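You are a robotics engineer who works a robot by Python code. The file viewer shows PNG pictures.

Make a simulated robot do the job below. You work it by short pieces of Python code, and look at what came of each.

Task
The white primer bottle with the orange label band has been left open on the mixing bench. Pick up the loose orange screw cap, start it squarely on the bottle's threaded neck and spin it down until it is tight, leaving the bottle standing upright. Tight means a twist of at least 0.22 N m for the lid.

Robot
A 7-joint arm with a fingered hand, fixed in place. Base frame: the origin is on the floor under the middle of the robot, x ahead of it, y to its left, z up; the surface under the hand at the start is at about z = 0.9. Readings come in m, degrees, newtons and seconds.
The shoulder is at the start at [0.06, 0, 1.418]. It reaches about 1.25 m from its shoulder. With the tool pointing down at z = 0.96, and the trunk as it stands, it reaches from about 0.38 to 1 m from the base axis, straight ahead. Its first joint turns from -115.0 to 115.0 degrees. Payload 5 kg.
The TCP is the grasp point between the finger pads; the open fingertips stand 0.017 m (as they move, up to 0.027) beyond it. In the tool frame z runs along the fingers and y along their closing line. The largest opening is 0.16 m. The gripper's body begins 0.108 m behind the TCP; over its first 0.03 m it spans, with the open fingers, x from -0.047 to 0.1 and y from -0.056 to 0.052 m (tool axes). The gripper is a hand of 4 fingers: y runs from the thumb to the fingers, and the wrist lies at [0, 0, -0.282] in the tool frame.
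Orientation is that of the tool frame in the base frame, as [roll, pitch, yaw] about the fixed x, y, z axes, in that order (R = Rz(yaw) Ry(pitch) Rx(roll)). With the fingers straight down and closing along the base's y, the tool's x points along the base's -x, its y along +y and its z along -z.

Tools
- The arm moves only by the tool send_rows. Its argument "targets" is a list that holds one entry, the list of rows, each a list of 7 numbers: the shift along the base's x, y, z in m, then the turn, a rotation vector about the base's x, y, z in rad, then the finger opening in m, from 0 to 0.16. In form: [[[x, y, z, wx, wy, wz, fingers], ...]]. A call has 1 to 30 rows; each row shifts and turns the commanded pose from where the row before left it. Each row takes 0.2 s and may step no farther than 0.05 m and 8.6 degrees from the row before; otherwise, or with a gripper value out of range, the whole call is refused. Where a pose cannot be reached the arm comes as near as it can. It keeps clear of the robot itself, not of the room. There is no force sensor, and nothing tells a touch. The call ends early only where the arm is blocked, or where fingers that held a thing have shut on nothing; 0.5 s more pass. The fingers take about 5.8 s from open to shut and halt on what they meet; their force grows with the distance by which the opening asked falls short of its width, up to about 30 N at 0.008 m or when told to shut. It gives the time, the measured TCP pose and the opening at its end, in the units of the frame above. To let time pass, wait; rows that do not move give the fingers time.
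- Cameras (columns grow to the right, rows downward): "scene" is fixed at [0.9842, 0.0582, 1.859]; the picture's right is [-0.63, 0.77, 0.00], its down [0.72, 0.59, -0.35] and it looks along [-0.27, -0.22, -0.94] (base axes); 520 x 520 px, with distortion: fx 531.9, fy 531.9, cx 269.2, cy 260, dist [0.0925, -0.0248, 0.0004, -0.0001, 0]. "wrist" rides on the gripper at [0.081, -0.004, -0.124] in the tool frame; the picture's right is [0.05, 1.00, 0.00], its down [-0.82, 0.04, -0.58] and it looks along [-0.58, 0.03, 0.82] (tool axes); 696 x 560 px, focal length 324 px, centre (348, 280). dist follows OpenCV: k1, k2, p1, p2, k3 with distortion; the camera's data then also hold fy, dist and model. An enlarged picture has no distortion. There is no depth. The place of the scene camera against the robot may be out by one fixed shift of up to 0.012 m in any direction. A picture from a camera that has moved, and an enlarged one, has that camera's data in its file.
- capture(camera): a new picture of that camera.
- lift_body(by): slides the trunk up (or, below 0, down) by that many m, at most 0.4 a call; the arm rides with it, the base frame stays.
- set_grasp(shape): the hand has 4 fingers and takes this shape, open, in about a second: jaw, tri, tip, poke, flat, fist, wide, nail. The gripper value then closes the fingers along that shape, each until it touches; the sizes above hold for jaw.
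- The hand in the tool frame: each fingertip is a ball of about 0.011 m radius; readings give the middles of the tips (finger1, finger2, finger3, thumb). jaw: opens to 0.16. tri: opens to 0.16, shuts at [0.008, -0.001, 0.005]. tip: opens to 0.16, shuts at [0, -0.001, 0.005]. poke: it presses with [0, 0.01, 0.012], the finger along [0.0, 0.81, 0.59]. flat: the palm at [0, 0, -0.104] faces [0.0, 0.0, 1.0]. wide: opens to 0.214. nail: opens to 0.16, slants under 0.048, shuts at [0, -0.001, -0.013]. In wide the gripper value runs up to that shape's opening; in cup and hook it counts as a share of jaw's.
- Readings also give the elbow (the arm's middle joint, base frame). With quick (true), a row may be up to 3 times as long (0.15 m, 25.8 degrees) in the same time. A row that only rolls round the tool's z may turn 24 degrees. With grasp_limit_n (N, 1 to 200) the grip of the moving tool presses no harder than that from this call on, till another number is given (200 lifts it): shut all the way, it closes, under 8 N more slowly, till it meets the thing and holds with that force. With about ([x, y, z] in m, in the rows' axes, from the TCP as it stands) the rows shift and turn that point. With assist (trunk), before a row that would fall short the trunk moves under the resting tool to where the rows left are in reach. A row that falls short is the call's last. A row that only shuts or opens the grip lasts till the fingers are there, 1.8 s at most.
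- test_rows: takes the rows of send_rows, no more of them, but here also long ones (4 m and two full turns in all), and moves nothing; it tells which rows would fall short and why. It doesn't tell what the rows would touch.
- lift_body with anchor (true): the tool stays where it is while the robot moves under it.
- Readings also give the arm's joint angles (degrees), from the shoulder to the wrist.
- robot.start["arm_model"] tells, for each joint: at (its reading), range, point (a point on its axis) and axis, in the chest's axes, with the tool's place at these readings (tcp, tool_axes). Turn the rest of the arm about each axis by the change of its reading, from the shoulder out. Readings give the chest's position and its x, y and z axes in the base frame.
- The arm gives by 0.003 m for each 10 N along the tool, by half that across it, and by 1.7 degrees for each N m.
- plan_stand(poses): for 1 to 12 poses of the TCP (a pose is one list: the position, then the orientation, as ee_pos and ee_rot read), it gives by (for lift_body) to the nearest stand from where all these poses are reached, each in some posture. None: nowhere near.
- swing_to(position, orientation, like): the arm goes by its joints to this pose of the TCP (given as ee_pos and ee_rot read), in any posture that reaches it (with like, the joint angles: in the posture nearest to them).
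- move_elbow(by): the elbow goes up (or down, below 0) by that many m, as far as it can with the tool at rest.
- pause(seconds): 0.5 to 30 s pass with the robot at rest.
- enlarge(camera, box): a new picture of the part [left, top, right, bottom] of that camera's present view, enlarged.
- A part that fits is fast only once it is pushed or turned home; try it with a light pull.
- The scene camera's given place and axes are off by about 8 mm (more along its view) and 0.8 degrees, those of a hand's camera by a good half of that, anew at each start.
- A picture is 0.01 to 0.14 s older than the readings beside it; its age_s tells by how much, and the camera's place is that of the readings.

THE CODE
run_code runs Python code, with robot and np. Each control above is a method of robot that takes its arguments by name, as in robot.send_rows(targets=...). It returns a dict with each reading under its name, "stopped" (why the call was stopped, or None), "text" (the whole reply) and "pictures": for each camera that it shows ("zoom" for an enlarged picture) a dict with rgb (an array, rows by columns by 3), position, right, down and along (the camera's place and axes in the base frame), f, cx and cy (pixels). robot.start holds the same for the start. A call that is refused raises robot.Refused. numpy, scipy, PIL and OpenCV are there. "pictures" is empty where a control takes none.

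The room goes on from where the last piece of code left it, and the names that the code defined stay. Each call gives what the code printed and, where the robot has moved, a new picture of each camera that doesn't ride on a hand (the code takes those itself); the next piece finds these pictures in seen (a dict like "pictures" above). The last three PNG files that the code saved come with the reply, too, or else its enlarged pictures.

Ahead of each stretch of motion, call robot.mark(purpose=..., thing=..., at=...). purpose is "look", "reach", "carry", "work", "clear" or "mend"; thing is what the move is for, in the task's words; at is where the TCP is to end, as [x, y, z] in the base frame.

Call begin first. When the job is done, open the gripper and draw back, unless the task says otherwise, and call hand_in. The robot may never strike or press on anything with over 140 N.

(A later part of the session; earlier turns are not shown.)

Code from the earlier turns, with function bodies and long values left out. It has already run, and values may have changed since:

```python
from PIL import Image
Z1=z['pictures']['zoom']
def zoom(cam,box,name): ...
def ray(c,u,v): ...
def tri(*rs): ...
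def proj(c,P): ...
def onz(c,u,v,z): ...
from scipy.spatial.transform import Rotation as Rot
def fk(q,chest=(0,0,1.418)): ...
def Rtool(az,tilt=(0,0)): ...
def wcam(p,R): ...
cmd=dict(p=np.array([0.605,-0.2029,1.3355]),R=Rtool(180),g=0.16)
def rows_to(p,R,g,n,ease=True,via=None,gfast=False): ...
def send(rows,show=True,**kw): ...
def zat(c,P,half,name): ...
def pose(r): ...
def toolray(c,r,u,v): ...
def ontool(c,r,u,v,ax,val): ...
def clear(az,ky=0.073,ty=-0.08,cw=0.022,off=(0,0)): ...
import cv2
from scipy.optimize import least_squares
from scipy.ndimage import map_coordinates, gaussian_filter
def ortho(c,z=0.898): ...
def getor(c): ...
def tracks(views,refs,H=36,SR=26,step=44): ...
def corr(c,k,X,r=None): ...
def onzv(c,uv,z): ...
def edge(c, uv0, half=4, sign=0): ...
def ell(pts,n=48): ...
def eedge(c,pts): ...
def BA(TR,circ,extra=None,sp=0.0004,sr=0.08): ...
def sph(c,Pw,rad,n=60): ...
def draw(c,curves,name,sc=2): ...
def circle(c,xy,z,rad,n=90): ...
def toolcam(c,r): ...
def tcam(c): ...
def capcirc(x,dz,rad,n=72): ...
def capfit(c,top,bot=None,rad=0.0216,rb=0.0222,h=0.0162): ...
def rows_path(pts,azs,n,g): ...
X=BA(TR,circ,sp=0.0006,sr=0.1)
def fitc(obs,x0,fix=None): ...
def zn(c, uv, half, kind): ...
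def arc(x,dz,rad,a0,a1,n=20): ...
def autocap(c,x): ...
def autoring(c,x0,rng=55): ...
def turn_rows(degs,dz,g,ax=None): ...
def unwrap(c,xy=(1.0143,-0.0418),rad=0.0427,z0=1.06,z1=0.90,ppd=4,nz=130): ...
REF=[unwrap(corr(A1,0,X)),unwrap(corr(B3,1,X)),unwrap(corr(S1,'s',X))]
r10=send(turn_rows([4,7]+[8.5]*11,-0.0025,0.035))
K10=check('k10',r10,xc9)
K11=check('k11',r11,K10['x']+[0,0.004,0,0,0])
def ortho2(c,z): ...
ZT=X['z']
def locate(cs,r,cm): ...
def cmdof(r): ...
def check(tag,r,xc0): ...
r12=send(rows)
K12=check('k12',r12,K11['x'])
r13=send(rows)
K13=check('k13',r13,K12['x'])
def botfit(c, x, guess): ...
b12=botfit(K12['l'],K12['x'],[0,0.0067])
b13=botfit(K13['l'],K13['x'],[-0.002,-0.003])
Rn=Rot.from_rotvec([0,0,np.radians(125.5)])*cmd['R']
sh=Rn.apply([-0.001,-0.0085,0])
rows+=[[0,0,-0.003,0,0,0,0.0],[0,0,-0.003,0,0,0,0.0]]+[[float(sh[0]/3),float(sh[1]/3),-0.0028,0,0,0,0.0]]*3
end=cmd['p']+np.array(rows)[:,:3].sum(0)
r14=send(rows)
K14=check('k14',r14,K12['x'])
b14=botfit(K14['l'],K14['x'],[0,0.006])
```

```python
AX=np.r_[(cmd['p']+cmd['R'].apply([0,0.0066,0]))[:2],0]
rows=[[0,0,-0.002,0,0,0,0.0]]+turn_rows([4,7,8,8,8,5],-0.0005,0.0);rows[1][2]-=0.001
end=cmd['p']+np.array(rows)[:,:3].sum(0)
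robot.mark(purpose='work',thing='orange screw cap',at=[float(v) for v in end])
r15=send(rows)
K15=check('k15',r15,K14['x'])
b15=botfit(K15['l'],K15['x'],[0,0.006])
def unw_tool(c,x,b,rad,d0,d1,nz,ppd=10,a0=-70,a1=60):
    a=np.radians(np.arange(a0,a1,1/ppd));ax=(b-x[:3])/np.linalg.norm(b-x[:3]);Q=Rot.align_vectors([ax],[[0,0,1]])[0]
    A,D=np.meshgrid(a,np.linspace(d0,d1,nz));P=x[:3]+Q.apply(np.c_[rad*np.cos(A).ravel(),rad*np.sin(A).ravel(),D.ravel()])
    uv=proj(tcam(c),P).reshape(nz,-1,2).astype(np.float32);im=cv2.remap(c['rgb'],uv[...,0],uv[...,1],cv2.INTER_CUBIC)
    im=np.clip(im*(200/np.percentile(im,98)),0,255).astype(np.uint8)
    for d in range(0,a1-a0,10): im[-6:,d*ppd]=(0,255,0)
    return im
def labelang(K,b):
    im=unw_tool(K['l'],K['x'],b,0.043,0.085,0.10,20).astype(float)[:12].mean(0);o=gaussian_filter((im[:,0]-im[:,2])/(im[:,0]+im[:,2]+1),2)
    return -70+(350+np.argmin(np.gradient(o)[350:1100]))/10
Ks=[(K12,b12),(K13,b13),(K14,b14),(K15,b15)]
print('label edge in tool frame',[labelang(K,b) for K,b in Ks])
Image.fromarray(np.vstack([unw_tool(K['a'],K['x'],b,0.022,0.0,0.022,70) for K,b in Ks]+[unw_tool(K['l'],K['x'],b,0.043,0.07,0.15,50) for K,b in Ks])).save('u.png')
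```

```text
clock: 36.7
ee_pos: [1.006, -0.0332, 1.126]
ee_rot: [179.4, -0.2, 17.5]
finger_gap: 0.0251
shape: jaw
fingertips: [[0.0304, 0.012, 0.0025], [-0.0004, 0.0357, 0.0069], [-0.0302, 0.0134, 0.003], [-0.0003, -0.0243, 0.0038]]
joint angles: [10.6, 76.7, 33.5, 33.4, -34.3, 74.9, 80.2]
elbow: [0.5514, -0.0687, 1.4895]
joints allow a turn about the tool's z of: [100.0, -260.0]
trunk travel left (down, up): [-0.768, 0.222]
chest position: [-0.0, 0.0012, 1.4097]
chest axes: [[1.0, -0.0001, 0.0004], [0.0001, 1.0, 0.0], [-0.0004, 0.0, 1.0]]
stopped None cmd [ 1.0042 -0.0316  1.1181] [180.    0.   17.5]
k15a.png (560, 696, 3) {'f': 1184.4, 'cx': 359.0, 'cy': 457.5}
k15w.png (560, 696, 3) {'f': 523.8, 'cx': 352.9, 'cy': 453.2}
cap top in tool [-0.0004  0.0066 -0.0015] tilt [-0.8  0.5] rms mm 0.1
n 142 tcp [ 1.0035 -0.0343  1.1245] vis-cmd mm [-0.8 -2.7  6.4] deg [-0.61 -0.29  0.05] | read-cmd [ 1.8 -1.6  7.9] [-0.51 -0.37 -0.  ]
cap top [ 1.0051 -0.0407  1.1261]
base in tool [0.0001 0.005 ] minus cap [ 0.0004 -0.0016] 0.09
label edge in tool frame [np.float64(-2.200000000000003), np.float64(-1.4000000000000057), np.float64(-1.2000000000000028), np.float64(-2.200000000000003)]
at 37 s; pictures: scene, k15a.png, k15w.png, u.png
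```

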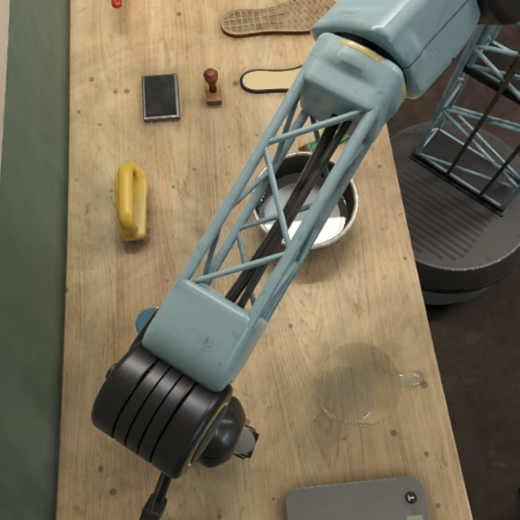

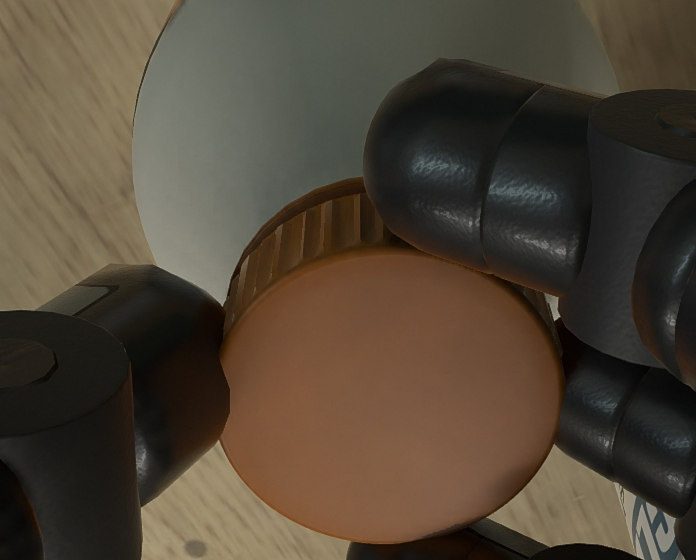

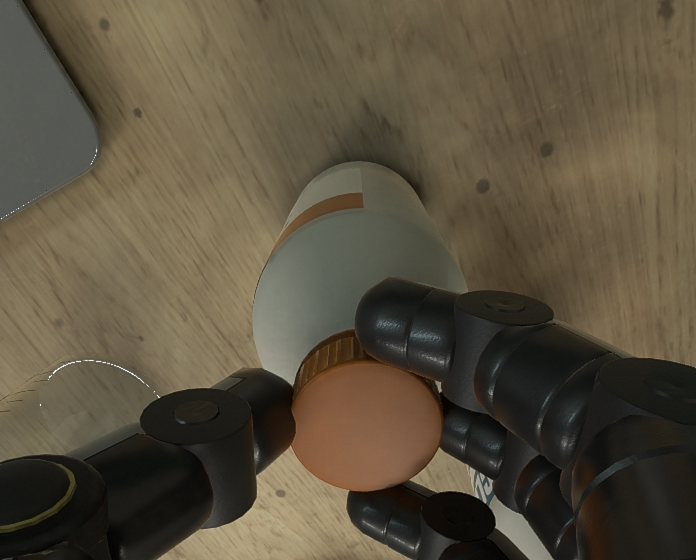

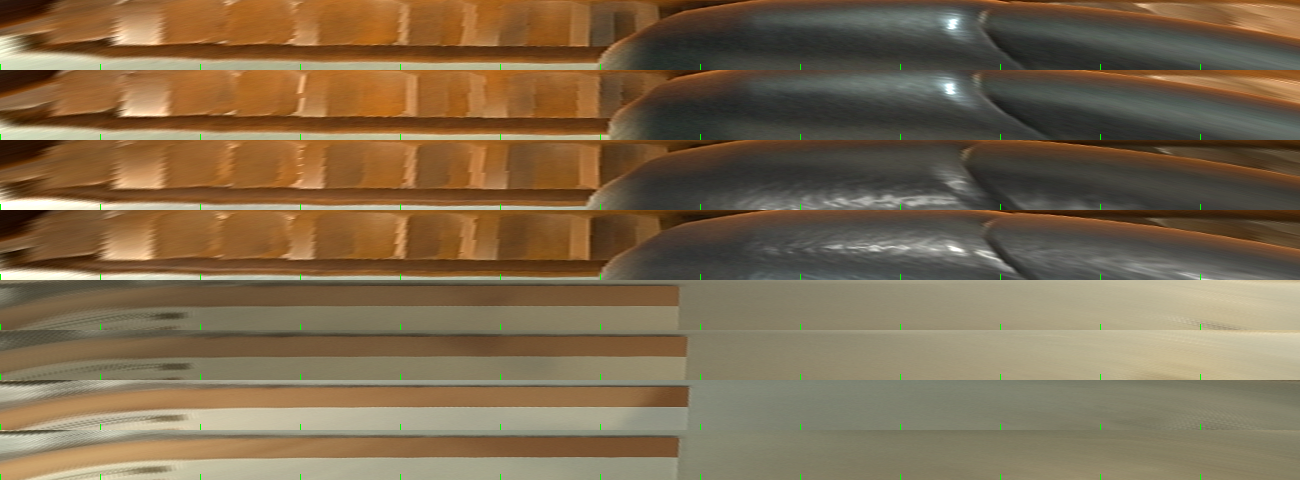

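```python
def relpose(c0,c1,XX,r):
    # small motion of the hand between two pictures from the same place, from the bench's grain
    cc=corr(c0,'t',XX,r)
    def prep(c):
        g=np.log(c['rgb'].astype(np.float32).mean(2)+1);g=gaussian_filter(g,0.8)-gaussian_filter(g,6);return np.clip(128+g*700,0,255).astype(np.uint8)
    f=c0['rgb'].astype(float)+1;m=((f[...,0]/f[...,2]>1.3)&(f[...,0]/f[...,2]<2.0)&(f[...,0]>50)).astype(np.uint8)
    m=cv2.erode(cv2.morphologyEx(m,cv2.MORPH_CLOSE,np.ones((21,21),np.uint8)),np.ones((45,45),np.uint8));m[:20]=0;m[-20:]=0;m[:,:20]=0;m[:,-20:]=0
    a,b=prep(c0),prep(c1);p=cv2.goodFeaturesToTrack(a,400,0.001,14,mask=m,blockSize=9)
    q,st,_=cv2.calcOpticalFlowPyrLK(a,b,p,None,winSize=(35,35),maxLevel=2);p=p[st[:,0]==1,0];q=q[st[:,0]==1,0]
    P=onzv(cc,p.astype(float),ZT);pt=pose(r)[0]
    def g(e):
        E=Rot.from_rotvec(e[3:]);c=dict(cc);c['position']=pt+e[:3]+E.apply(cc['position']-pt)
        for k in('right','down','along'):c[k]=E.apply(cc[k])
        return (proj(c,P)-q).ravel()
    o=least_squares(g,np.zeros(6),x_scale=0.001,loss='soft_l1',f_scale=0.15)
    print(len(p),'shift mm',(o.x[:3]*1000).round(2),'turn deg',np.degrees(o.x[3:]).round(3),'res',np.median(abs(o.fun)).round(3));return o.x
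e=robot.enlarge(camera='wrist',box=[130,0,560,250]);print(e.get('clock'));wa=e['pictures']['zoom'];relpose(K15['w'],wa,K15['XX'],r15)
rp=robot.pause(seconds=1.0);print(rp['clock'],rp['ee_pos'],rp['ee_rot'])
wb=robot.enlarge(camera='wrist',box=[130,0,560,250])['pictures']['zoom'];relpose(K15['w'],wb,K15['XX'],r15)
lb=robot.enlarge(camera='wrist',box=[265,85,435,222])['pictures']['zoom'];print(labelang({'l':lb,'x':K15['x']},b15))
print('12->13');relpose(K12['w'],K13['w'],K12['XX'],r12)
print('10->11');relpose(K10['w'],K11['w'],K15['XX'],r10)
Image.fromarray(lb['rgb']).save('lb.png')
```

```text
None
400 shift mm [-0.01 -0.06  0.01] turn deg [ 0.005 -0.001 -0.001] res 0.026
37.7 [1.0059, -0.0332, 1.126] [179.4, -0.2, 17.5]
400 shift mm [-0.11 -0.02  0.04] turn deg [-0.048  0.021 -0.024] res 0.031
-2.0999999999999943
12->13
358 shift mm [1.95 0.1  7.72] turn deg [ 0.218 -0.295  0.058] res 0.093
10->11
400 shift mm [-1.31  2.67 -0.78] turn deg [-0.305 -0.101 -0.015] res 0.059
at 38 s; pictures: scene, lb.png
```

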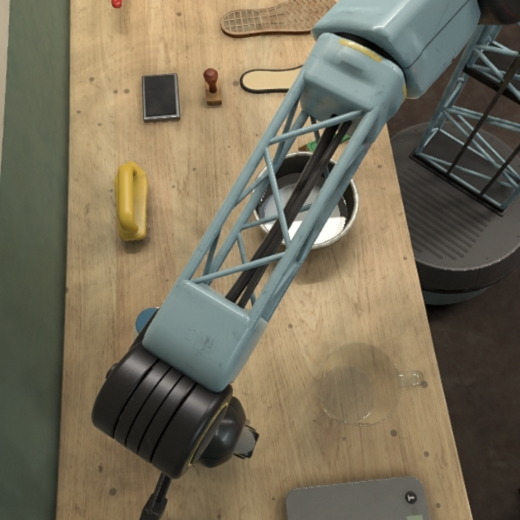

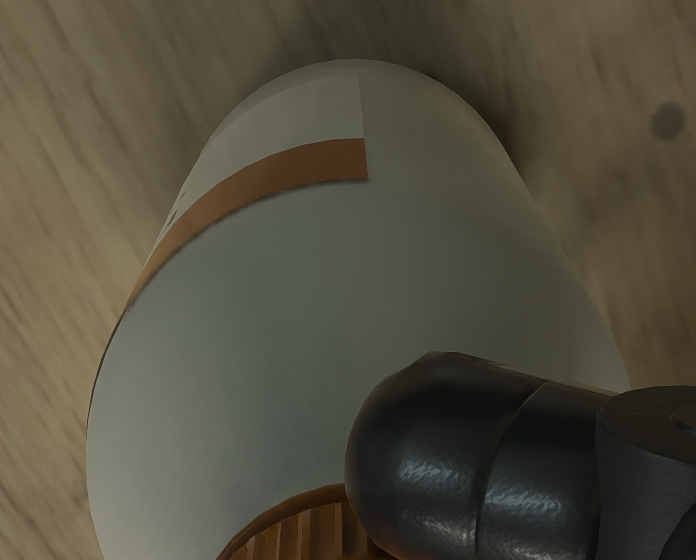

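```python
rows=[[0,0,-0.0035,0,0,0,0.0],[0,0,-0.0035,0,0,0,0.0]]+turn_rows([5,8,6,3,1.5],-0.0003,0.0)
end=cmd['p']+np.array(rows)[:,:3].sum(0)
robot.mark(purpose='work',thing='orange screw cap',at=[float(v) for v in end])
r16=send(rows)
K16=check('k16',r16,K15['x'])
b16=botfit(K16['l'],K16['x'],[0,0.006])
Ks=[(K13,b13),(K14,b14),(K15,b15),(K16,b16)]
print('label edge in tool frame',[labelang(K,b) for K,b in Ks])
Image.fromarray(np.vstack([unw_tool(K['a'],K['x'],b,0.022,0.0,0.022,70) for K,b in Ks]+[unw_tool(K['l'],K['x'],b,0.043,0.07,0.15,50) for K,b in Ks])).save('u.png')
```

```text
clock: 39.5
ee_pos: [1.008, -0.0338, 1.1235]
ee_rot: [179.1, -0.6, -5.6]
finger_gap: 0.0282
shape: jaw
fingertips: [[0.0304, 0.012, 0.0025], [-0.0003, 0.0374, 0.0057], [-0.0302, 0.0134, 0.003], [0.0002, -0.0216, 0.0018]]
joint angles: [9.9, 77.7, 32.6, 31.8, -34.0, 75.1, 103.2]
elbow: [0.5535, -0.0603, 1.4807]
joints allow a turn about the tool's z of: [70.0, -280.0]
trunk travel left (down, up): [-0.768, 0.222]
chest position: [-0.0012, 0.0005, 1.4136]
chest axes: [[1.0, -0.0001, 0.0009], [0.0001, 1.0, 0.0], [-0.0009, 0.0, 1.0]]
stopped None cmd [ 1.0069 -0.0313  1.1108] [180.   0.  -6.]
k16a.png (560, 696, 3) {'f': 1184.4, 'cx': 359.0, 'cy': 457.5}
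k16w.png (560, 696, 3) {'f': 523.8, 'cx': 352.9, 'cy': 453.2}
cap top in tool [-0.0017  0.007   0.0003] tilt [-5.8 -4.5] rms mm 0.13
n 113 tcp [ 1.0063 -0.0349  1.1215] vis-cmd mm [-0.6 -3.6 10.7] deg [-0.97 -0.34  0.2 ] | read-cmd [ 1.1 -2.5 12.7] [-0.96 -0.51  0.4 ]
cap top [ 1.0039 -0.0417  1.1213]
base in tool [-0.0009  0.0072] minus cap [0.0008 0.0001] 0.15
label edge in tool frame [np.float64(-1.4000000000000057), np.float64(-1.2000000000000028), np.float64(-2.200000000000003), np.float64(-5.299999999999997)]
at 40 s; pictures: scene, k16a.png, k16w.png, u.png
```

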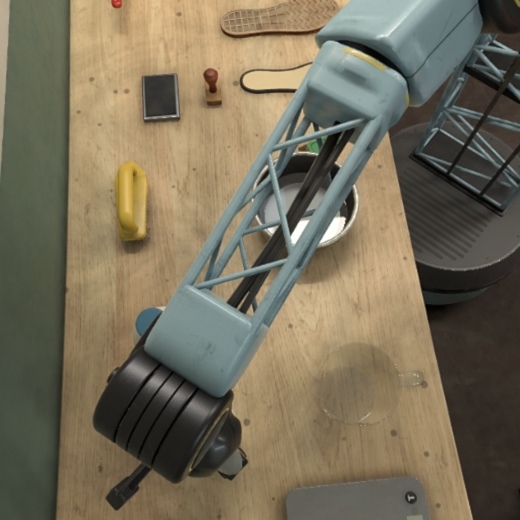

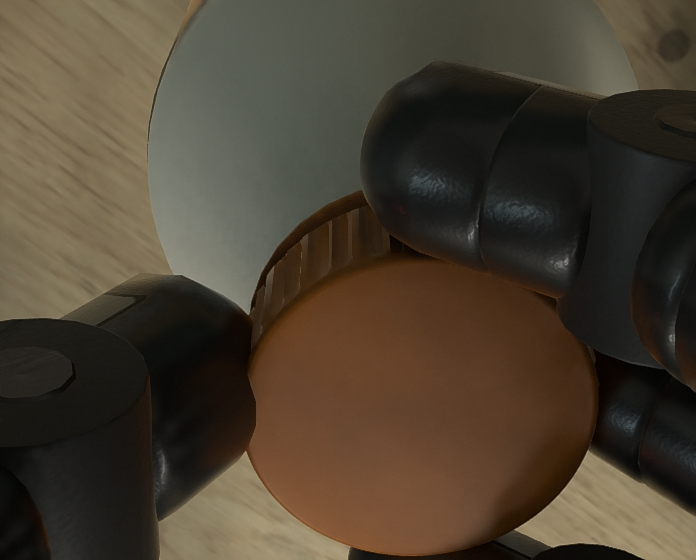

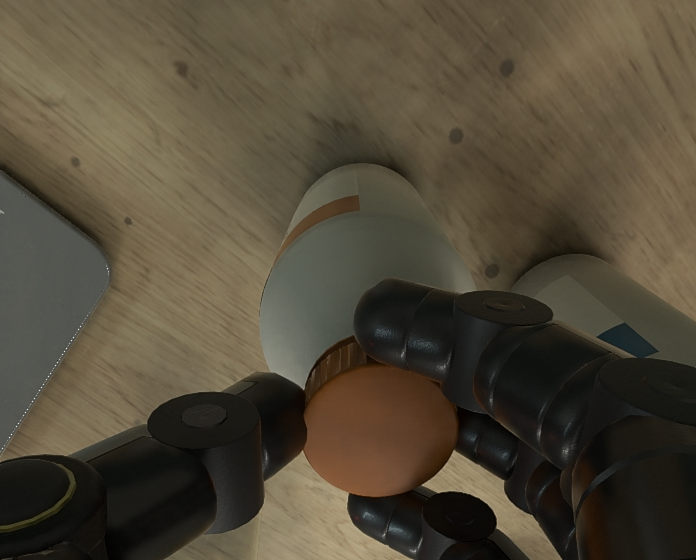

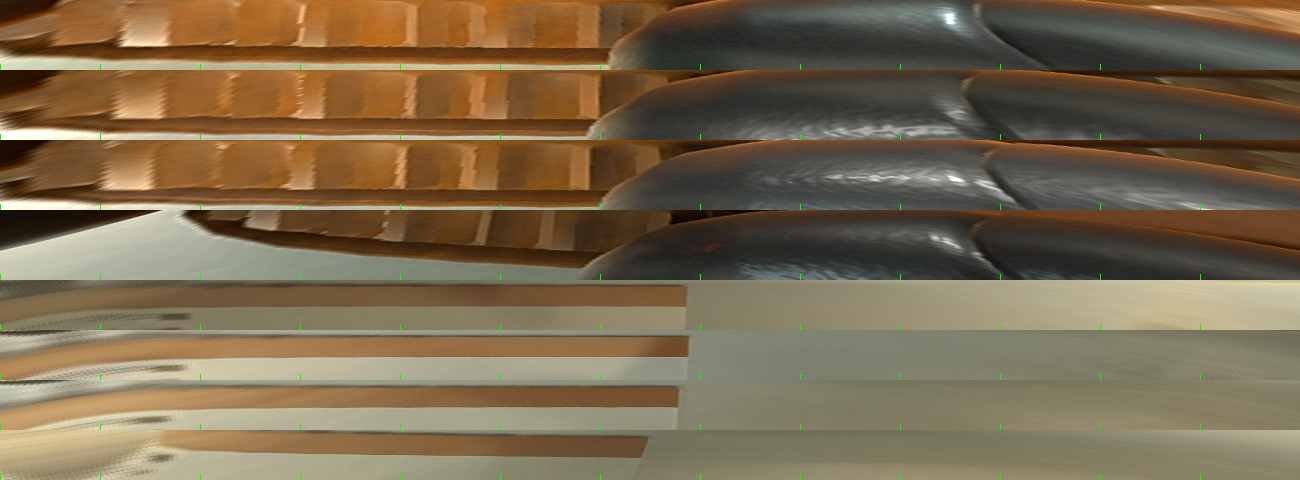

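```python
K16['x']=autocap(K16['a'],np.array([-0.0008,0.0105,-0.0035,0,0]))
XX,pw,Rw=locate([K16['w']],r16,cmdof(r16));b16=botfit(K16['l'],K16['x'],[0,0.007])
print('cap',(pw+Rw.apply(K16['x'][:3])).round(4),'base',(pw+Rw.apply(b16)).round(4))
Ks=[(K13,b13),(K14,b14),(K15,b15),(K16,b16)]
print('label edge in tool frame',[labelang(K,b) for K,b in Ks])
Image.fromarray(np.vstack([unw_tool(K['a'],K['x'],b,0.022,0.0,0.022,70) for K,b in Ks]+[unw_tool(K['l'],K['x'],b,0.043,0.07,0.15,50) for K,b in Ks])).save('u.png')
```

```text
cap top in tool [-0.0003  0.0105 -0.004 ] tilt [0.6 0.7] rms mm 0.06
n 113 tcp [ 1.0063 -0.0349  1.1215] vis-cmd mm [-0.6 -3.6 10.7] deg [-0.97 -0.34  0.2 ] | read-cmd [ 1.1 -2.5 12.7] [-0.96 -0.51  0.4 ]
base in tool [-0.0005  0.0071] minus cap [-0.0002 -0.0035] 0.09
cap [ 1.0049 -0.0453  1.1256] base [ 1.0064 -0.0455  0.9041]
label edge in tool frame [np.float64(-1.4000000000000057), np.float64(-1.2000000000000028), np.float64(-2.200000000000003), np.float64(-8.200000000000003)]
at 40 s; pictures: u.png
```

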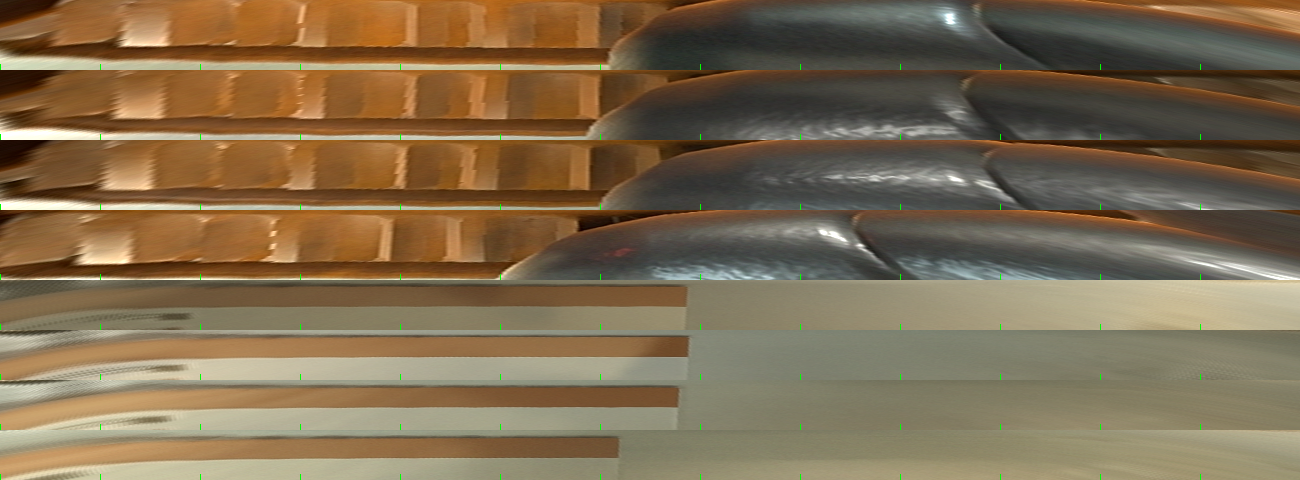

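```python
sh=cmd['R'].apply([0.0008,-0.002,0])
AX=np.r_[(cmd['p']+cmd['R'].apply([-0.0003,0.0112,0]))[:2],0]
rows=[[float(sh[0]/2),float(sh[1]/2),-0.003,0,0,0,0.0]]*2+turn_rows([5,8,6,3,1.5],-0.0003,0.0)
end=cmd['p']+np.array(rows)[:,:3].sum(0)
robot.mark(purpose='work',thing='orange screw cap',at=[float(v) for v in end])
r17=send(rows)
ft=np.array(r17['fingertips'])
K17=check('k17',r17,np.array([-0.0003,0.0105+((ft[1,1]+ft[3,1])/2-0.0079),-0.0055,0,0]))
K17['x']=autocap(K17['a'],np.r_[K17['x'][:3],0,0])
b17=botfit(K17['l'],K17['x'],[0,0.007])
Ks=[(K14,b14),(K15,b15),(K16,b16),(K17,b17)]
print('label edge in tool frame',[labelang(K,b) for K,b in Ks])
Image.fromarray(np.vstack([unw_tool(K['a'],K['x'],b,0.022,0.0,0.022,70) for K,b in Ks]+[unw_tool(K['l'],K['x'],b,0.043,0.07,0.15,50) for K,b in Ks])).save('u.png')
```

```text
clock: 41.2
ee_pos: [1.0127, -0.0336, 1.1202]
ee_rot: [179.2, -0.4, -28.9]
finger_gap: 0.0293
shape: jaw
fingertips: [[0.0297, 0.0111, 0.0021], [-0.0003, 0.041, 0.0063], [-0.0302, 0.0134, 0.003], [0.0002, -0.0188, 0.0015]]
joint angles: [7.9, 79.8, 29.3, 26.2, -30.5, 77.5, 124.0]
elbow: [0.554, -0.0468, 1.4657]
joints allow a turn about the tool's z of: [50.0, -300.0]
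trunk travel left (down, up): [-0.768, 0.222]
chest position: [-0.0017, 0.0005, 1.4136]
chest axes: [[1.0, 0.0, 0.0013], [0.0, 1.0, 0.0], [-0.0013, 0.0, 1.0]]
stopped None cmd [ 1.0122 -0.0309  1.1045] [180.    0.  -29.5]
k17a.png (560, 696, 3) {'f': 1184.4, 'cx': 359.0, 'cy': 457.5}
k17w.png (560, 696, 3) {'f': 523.8, 'cx': 352.9, 'cy': 453.2}
cap top in tool [ 0.0016  0.0124 -0.0086] tilt [2.1 2.1] rms mm 0.1
n 83 tcp [ 1.0112 -0.035   1.1189] vis-cmd mm [-1.1 -4.1 14.4] deg [-0.83  0.1   0.63] | read-cmd [ 0.5 -2.7 15.7] [-0.89  0.04  0.6 ]
cap top [ 1.0066 -0.0465  1.1277]
cap top in tool [ 0.0012  0.0122 -0.0077] tilt [2.6 1.5] rms mm 0.09
base in tool [-0.      0.0087] minus cap [-0.0012 -0.0035] 0.05
label edge in tool frame [np.float64(-1.2000000000000028), np.float64(-2.200000000000003), np.float64(-8.200000000000003), np.float64(-14.899999999999999)]
at 41 s; pictures: scene, k17a.png, k17w.png, u.png
```

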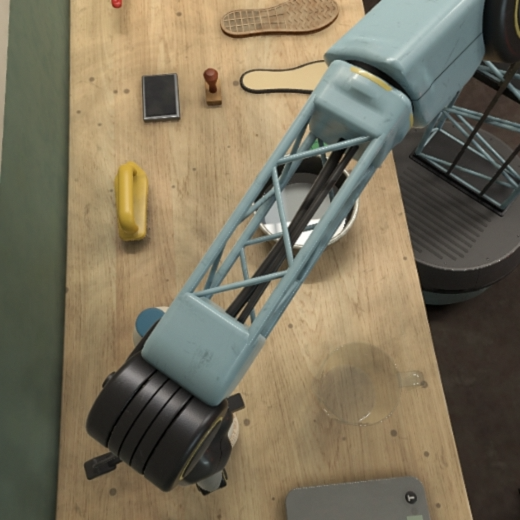

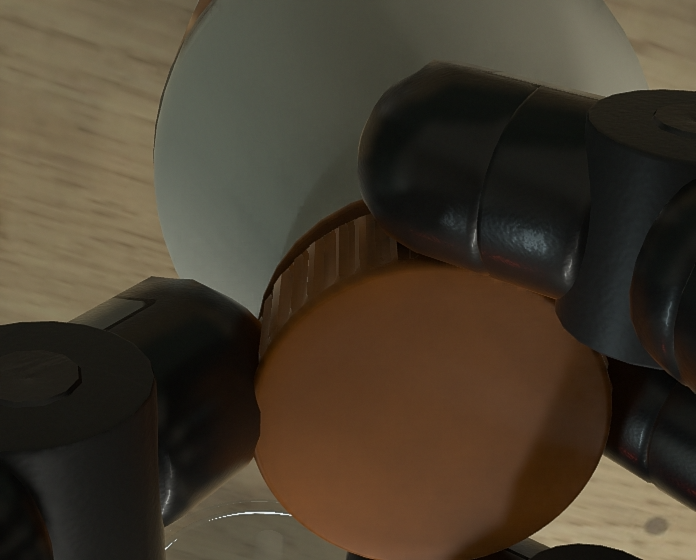

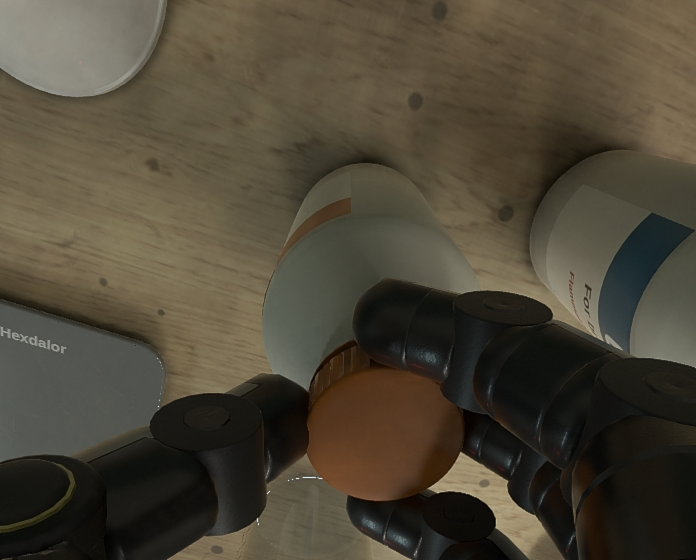

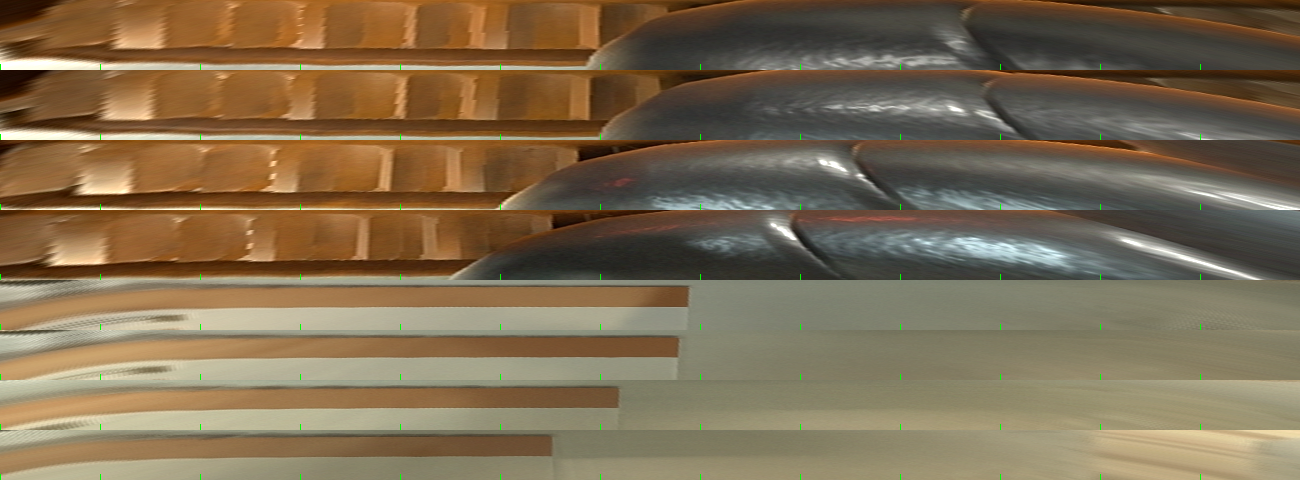

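```python
robot.mark(purpose='clear',thing='orange screw cap',at=[0.86,-0.09,1.28])
ty=cmd['R'].apply([0,1,0])
rows=[[0,-0.0011,0.0047,0,0,0,0.0]]*3
rows+=[[float(ty[0]*d),float(ty[1]*d),dz,0,0,0,g] for d,dz,g in((0.004,0.0005,0.037),(0.004,0.001,0.043),(0.003,0.001,0.049),(0,0,0.055),(0,0.001,0.061),(0,0.004,0.067),(0,0.009,0.073),(0,0.012,0.079),(0,0.008,0.085))]
r18=send(rows)
L1=zoom('wrist',[250,120,440,273],'l1.png');L2=zoom('wrist',[130,0,560,250],'l2.png');L3=robot.enlarge(camera='wrist',box=[265,85,435,222])['pictures']['zoom']
XX,pw,Rw=locate([L2],r18,cmdof(r18))
g=Rw.inv().apply(np.array([1.0066,-0.0462,1.126])-pw)
x18=autocap(L1,np.r_[g,0,0]);x18=autocap(L1,np.r_[x18[:3],0,0]);b18=botfit(L3,x18,x18[:2])
print('cap',(pw+Rw.apply(x18[:3])).round(4),'base',(pw+Rw.apply(b18)).round(4))
K18=dict(a=L1,l=L3,x=x18)
Ks=[(K14,b14),(K16,b16),(K17,b17),(K18,b18)]
print('label edge in tool frame',[labelang(K,b) for K,b in Ks])
Image.fromarray(np.vstack([unw_tool(K['a'],K['x'],b,0.022,0.0,0.022,70) for K,b in Ks]+[unw_tool(K['l'],K['x'],b,0.043,0.07,0.15,50) for K,b in Ks])).save('u.png')
```

```text
clock: 44.4
ee_pos: [1.0072, -0.0441, 1.1527]
ee_rot: [179.9, 0.2, -29.3]
finger_gap: 0.0857
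shape: jaw
fingertips: [[0.0304, 0.0519, 0.0063], [-0.0009, 0.0577, 0.006], [-0.0295, 0.0528, 0.0058], [0.0002, -0.0551, 0.0036]]
joint angles: [9.8, 75.8, 29.1, 30.4, -28.8, 77.6, 124.2]
elbow: [0.5509, -0.0644, 1.5027]
joints allow a turn about the tool's z of: [50.0, -300.0]
trunk travel left (down, up): [-0.768, 0.222]
chest position: [-0.0, 0.0005, 1.413]
chest axes: [[1.0, 0.0, -0.0002], [0.0, 1.0, 0.0], [0.0002, 0.0, 1.0]]
stopped None cmd [ 1.0068 -0.0438  1.1551] [180.    0.  -29.5]
l1.png (560, 696, 3) {'f': 1184.4, 'cx': 359.0, 'cy': 585.6}
l2.png (560, 696, 3) {'f': 523.8, 'cx': 352.9, 'cy': 453.2}
n 211 tcp [ 1.006  -0.0448  1.1528] vis-cmd mm [-0.8 -1.1 -2.3] deg [-0.04  0.35  0.1 ] | read-cmd [ 0.4 -0.3 -2.4] [0.01 0.22 0.2 ]
cap top in tool [0.0019 0.0002 0.0252] tilt [ 0.6 -0.2] rms mm 0.06
cap top in tool [0.0017 0.0001 0.0257] tilt [ 0.1 -0.5] rms mm 0.03
base in tool [ 0.0024 -0.    ] minus cap [ 0.0007 -0.0002] 0.05
cap [ 1.0072 -0.0458  1.1271] base [ 1.0066 -0.0461  0.9056]
label edge in tool frame [np.float64(-1.2000000000000028), np.float64(-8.200000000000003), np.float64(-14.899999999999999), np.float64(-13.100000000000001)]
at 44 s; pictures: scene, l1.png, l2.png, u.png
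```

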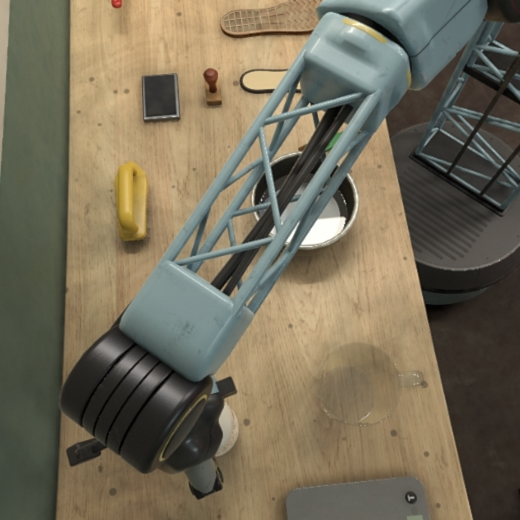

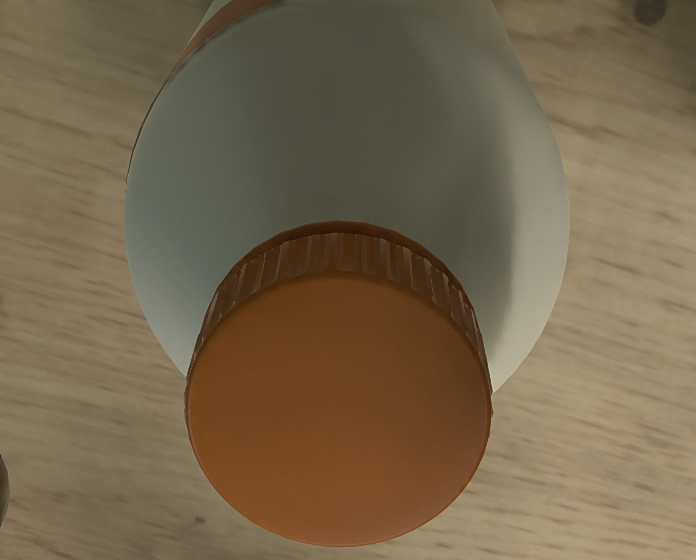

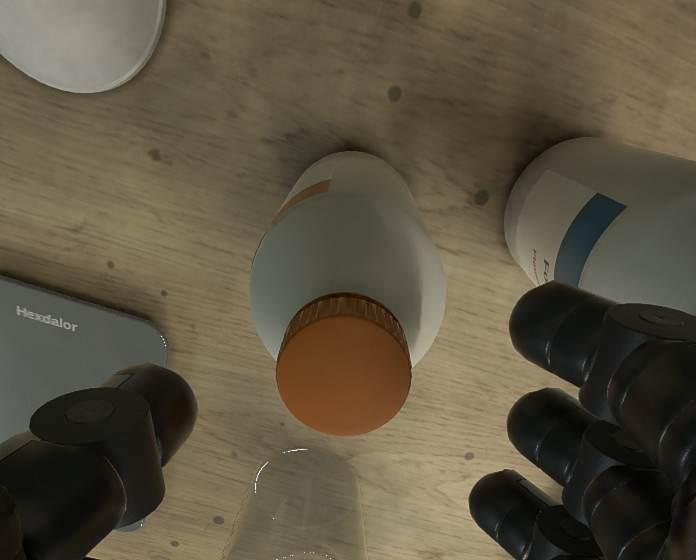

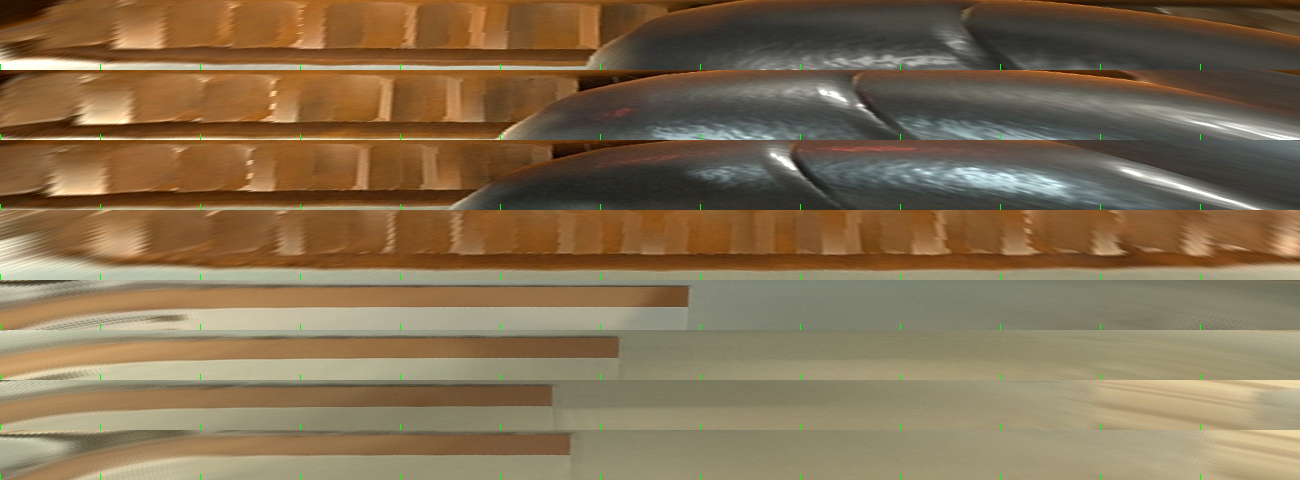

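```python
robot.mark(purpose='clear',thing='orange screw cap',at=[0.84,-0.09,1.28])
rows=rows_to([0.84,-0.09,1.28],cmd['R'],0.13,10,via=[0.99,-0.048,1.25])
t=robot.test_rows(targets=[rows])['text'];print(t)
if t.startswith('every'):
    r19=send(rows)
    Z9=zoom('scene',[120,290,310,480],'z9.png');S9=zoom('scene',[160,385,250,475],'s9.png')
    Image.fromarray(np.hstack([Z1['rgb'],Z9['rgb']])).save('z9.png')
    Image.fromarray(np.vstack([REF[0],REF[2],unwrap(corr(S9,'s',X),xy=(1.0069,-0.0458))])).save('u.png')
```

```text
every row is in reach
fingertips at the last pose, as now bent (base frame): [[0.841, -0.151, 1.273], [0.812, -0.141, 1.273], [0.788, -0.122, 1.273], [0.867, -0.043, 1.275]]
clock: 46.9
ee_pos: [0.8405, -0.09, 1.28]
ee_rot: [180.0, 0.1, -29.4]
finger_gap: 0.1249
shape: jaw
fingertips: [[0.0305, 0.0741, 0.0071], [-0.0006, 0.0745, 0.0071], [-0.0303, 0.0741, 0.0074], [-0.0004, -0.0771, 0.0057]]
joint angles: [27.4, 46.6, 35.0, 78.4, -27.6, 63.6, 130.7]
elbow: [0.4141, -0.1562, 1.7303]
joints allow a turn about the tool's z of: [90.0, -320.0]
trunk travel left (down, up): [-0.768, 0.222]
chest position: [-0.0, 0.0004, 1.413]
chest axes: [[1.0, 0.0001, -0.0002], [-0.0001, 1.0, 0.0], [0.0002, 0.0, 1.0]]
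stopped None cmd [ 0.84 -0.09  1.28] [180.    0.  -29.5]
z9.png (520, 520, 3) {'f': 1465.0, 'cx': 407.7, 'cy': -79.4}
s9.png (520, 520, 3) {'f': 3098.2, 'cx': 630.2, 'cy': -718.0}
at 47 s; pictures: scene, s9.png, z9.png, u.png
```

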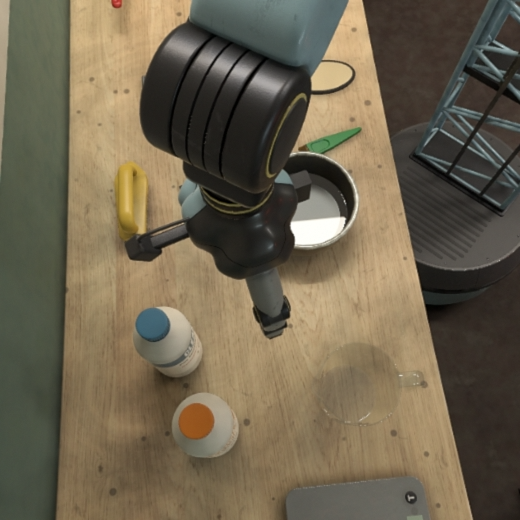

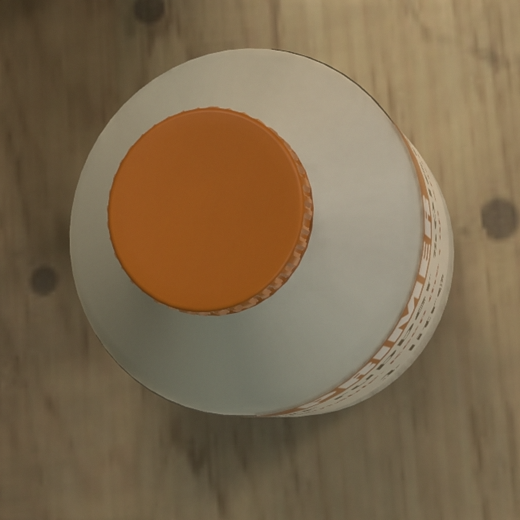

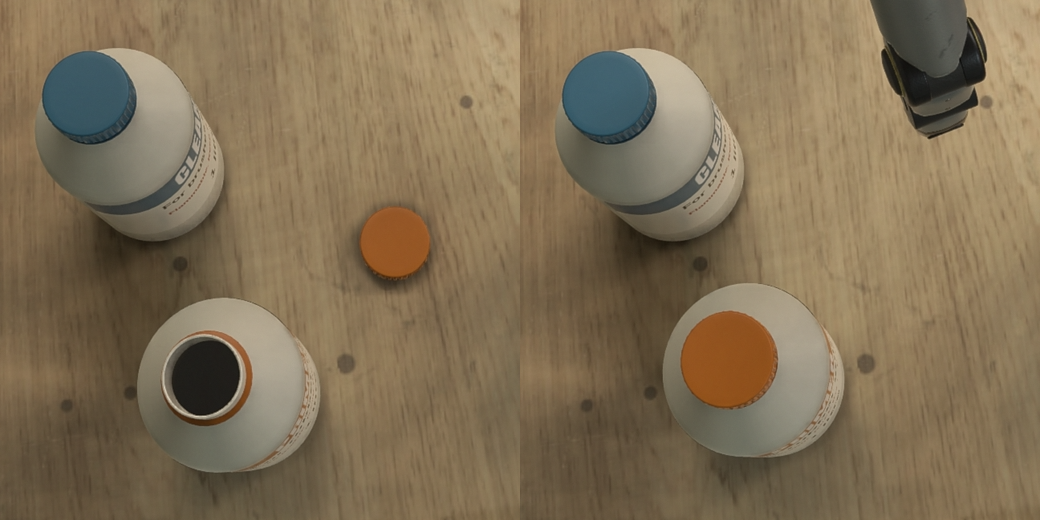

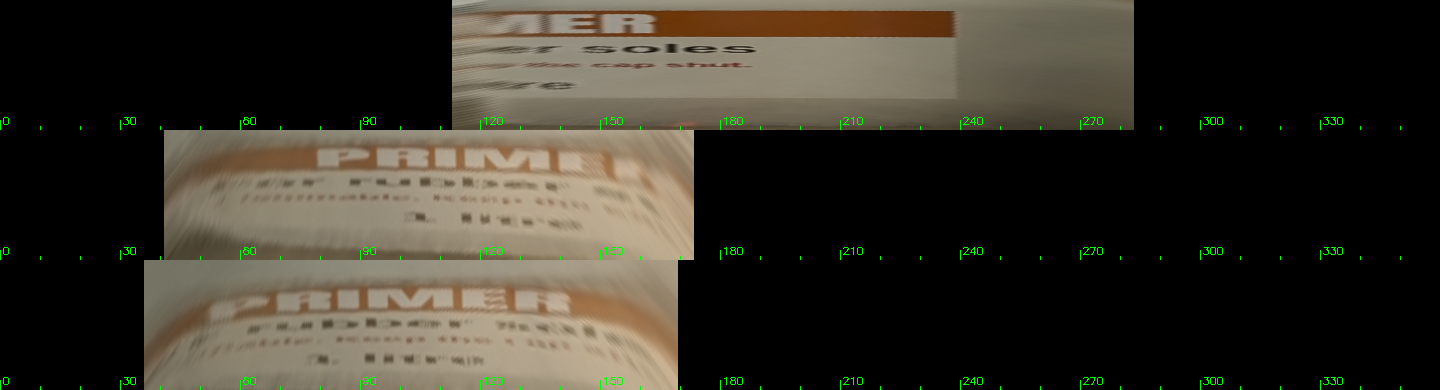

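Request:
hand_in()

```text
Handed in.
```

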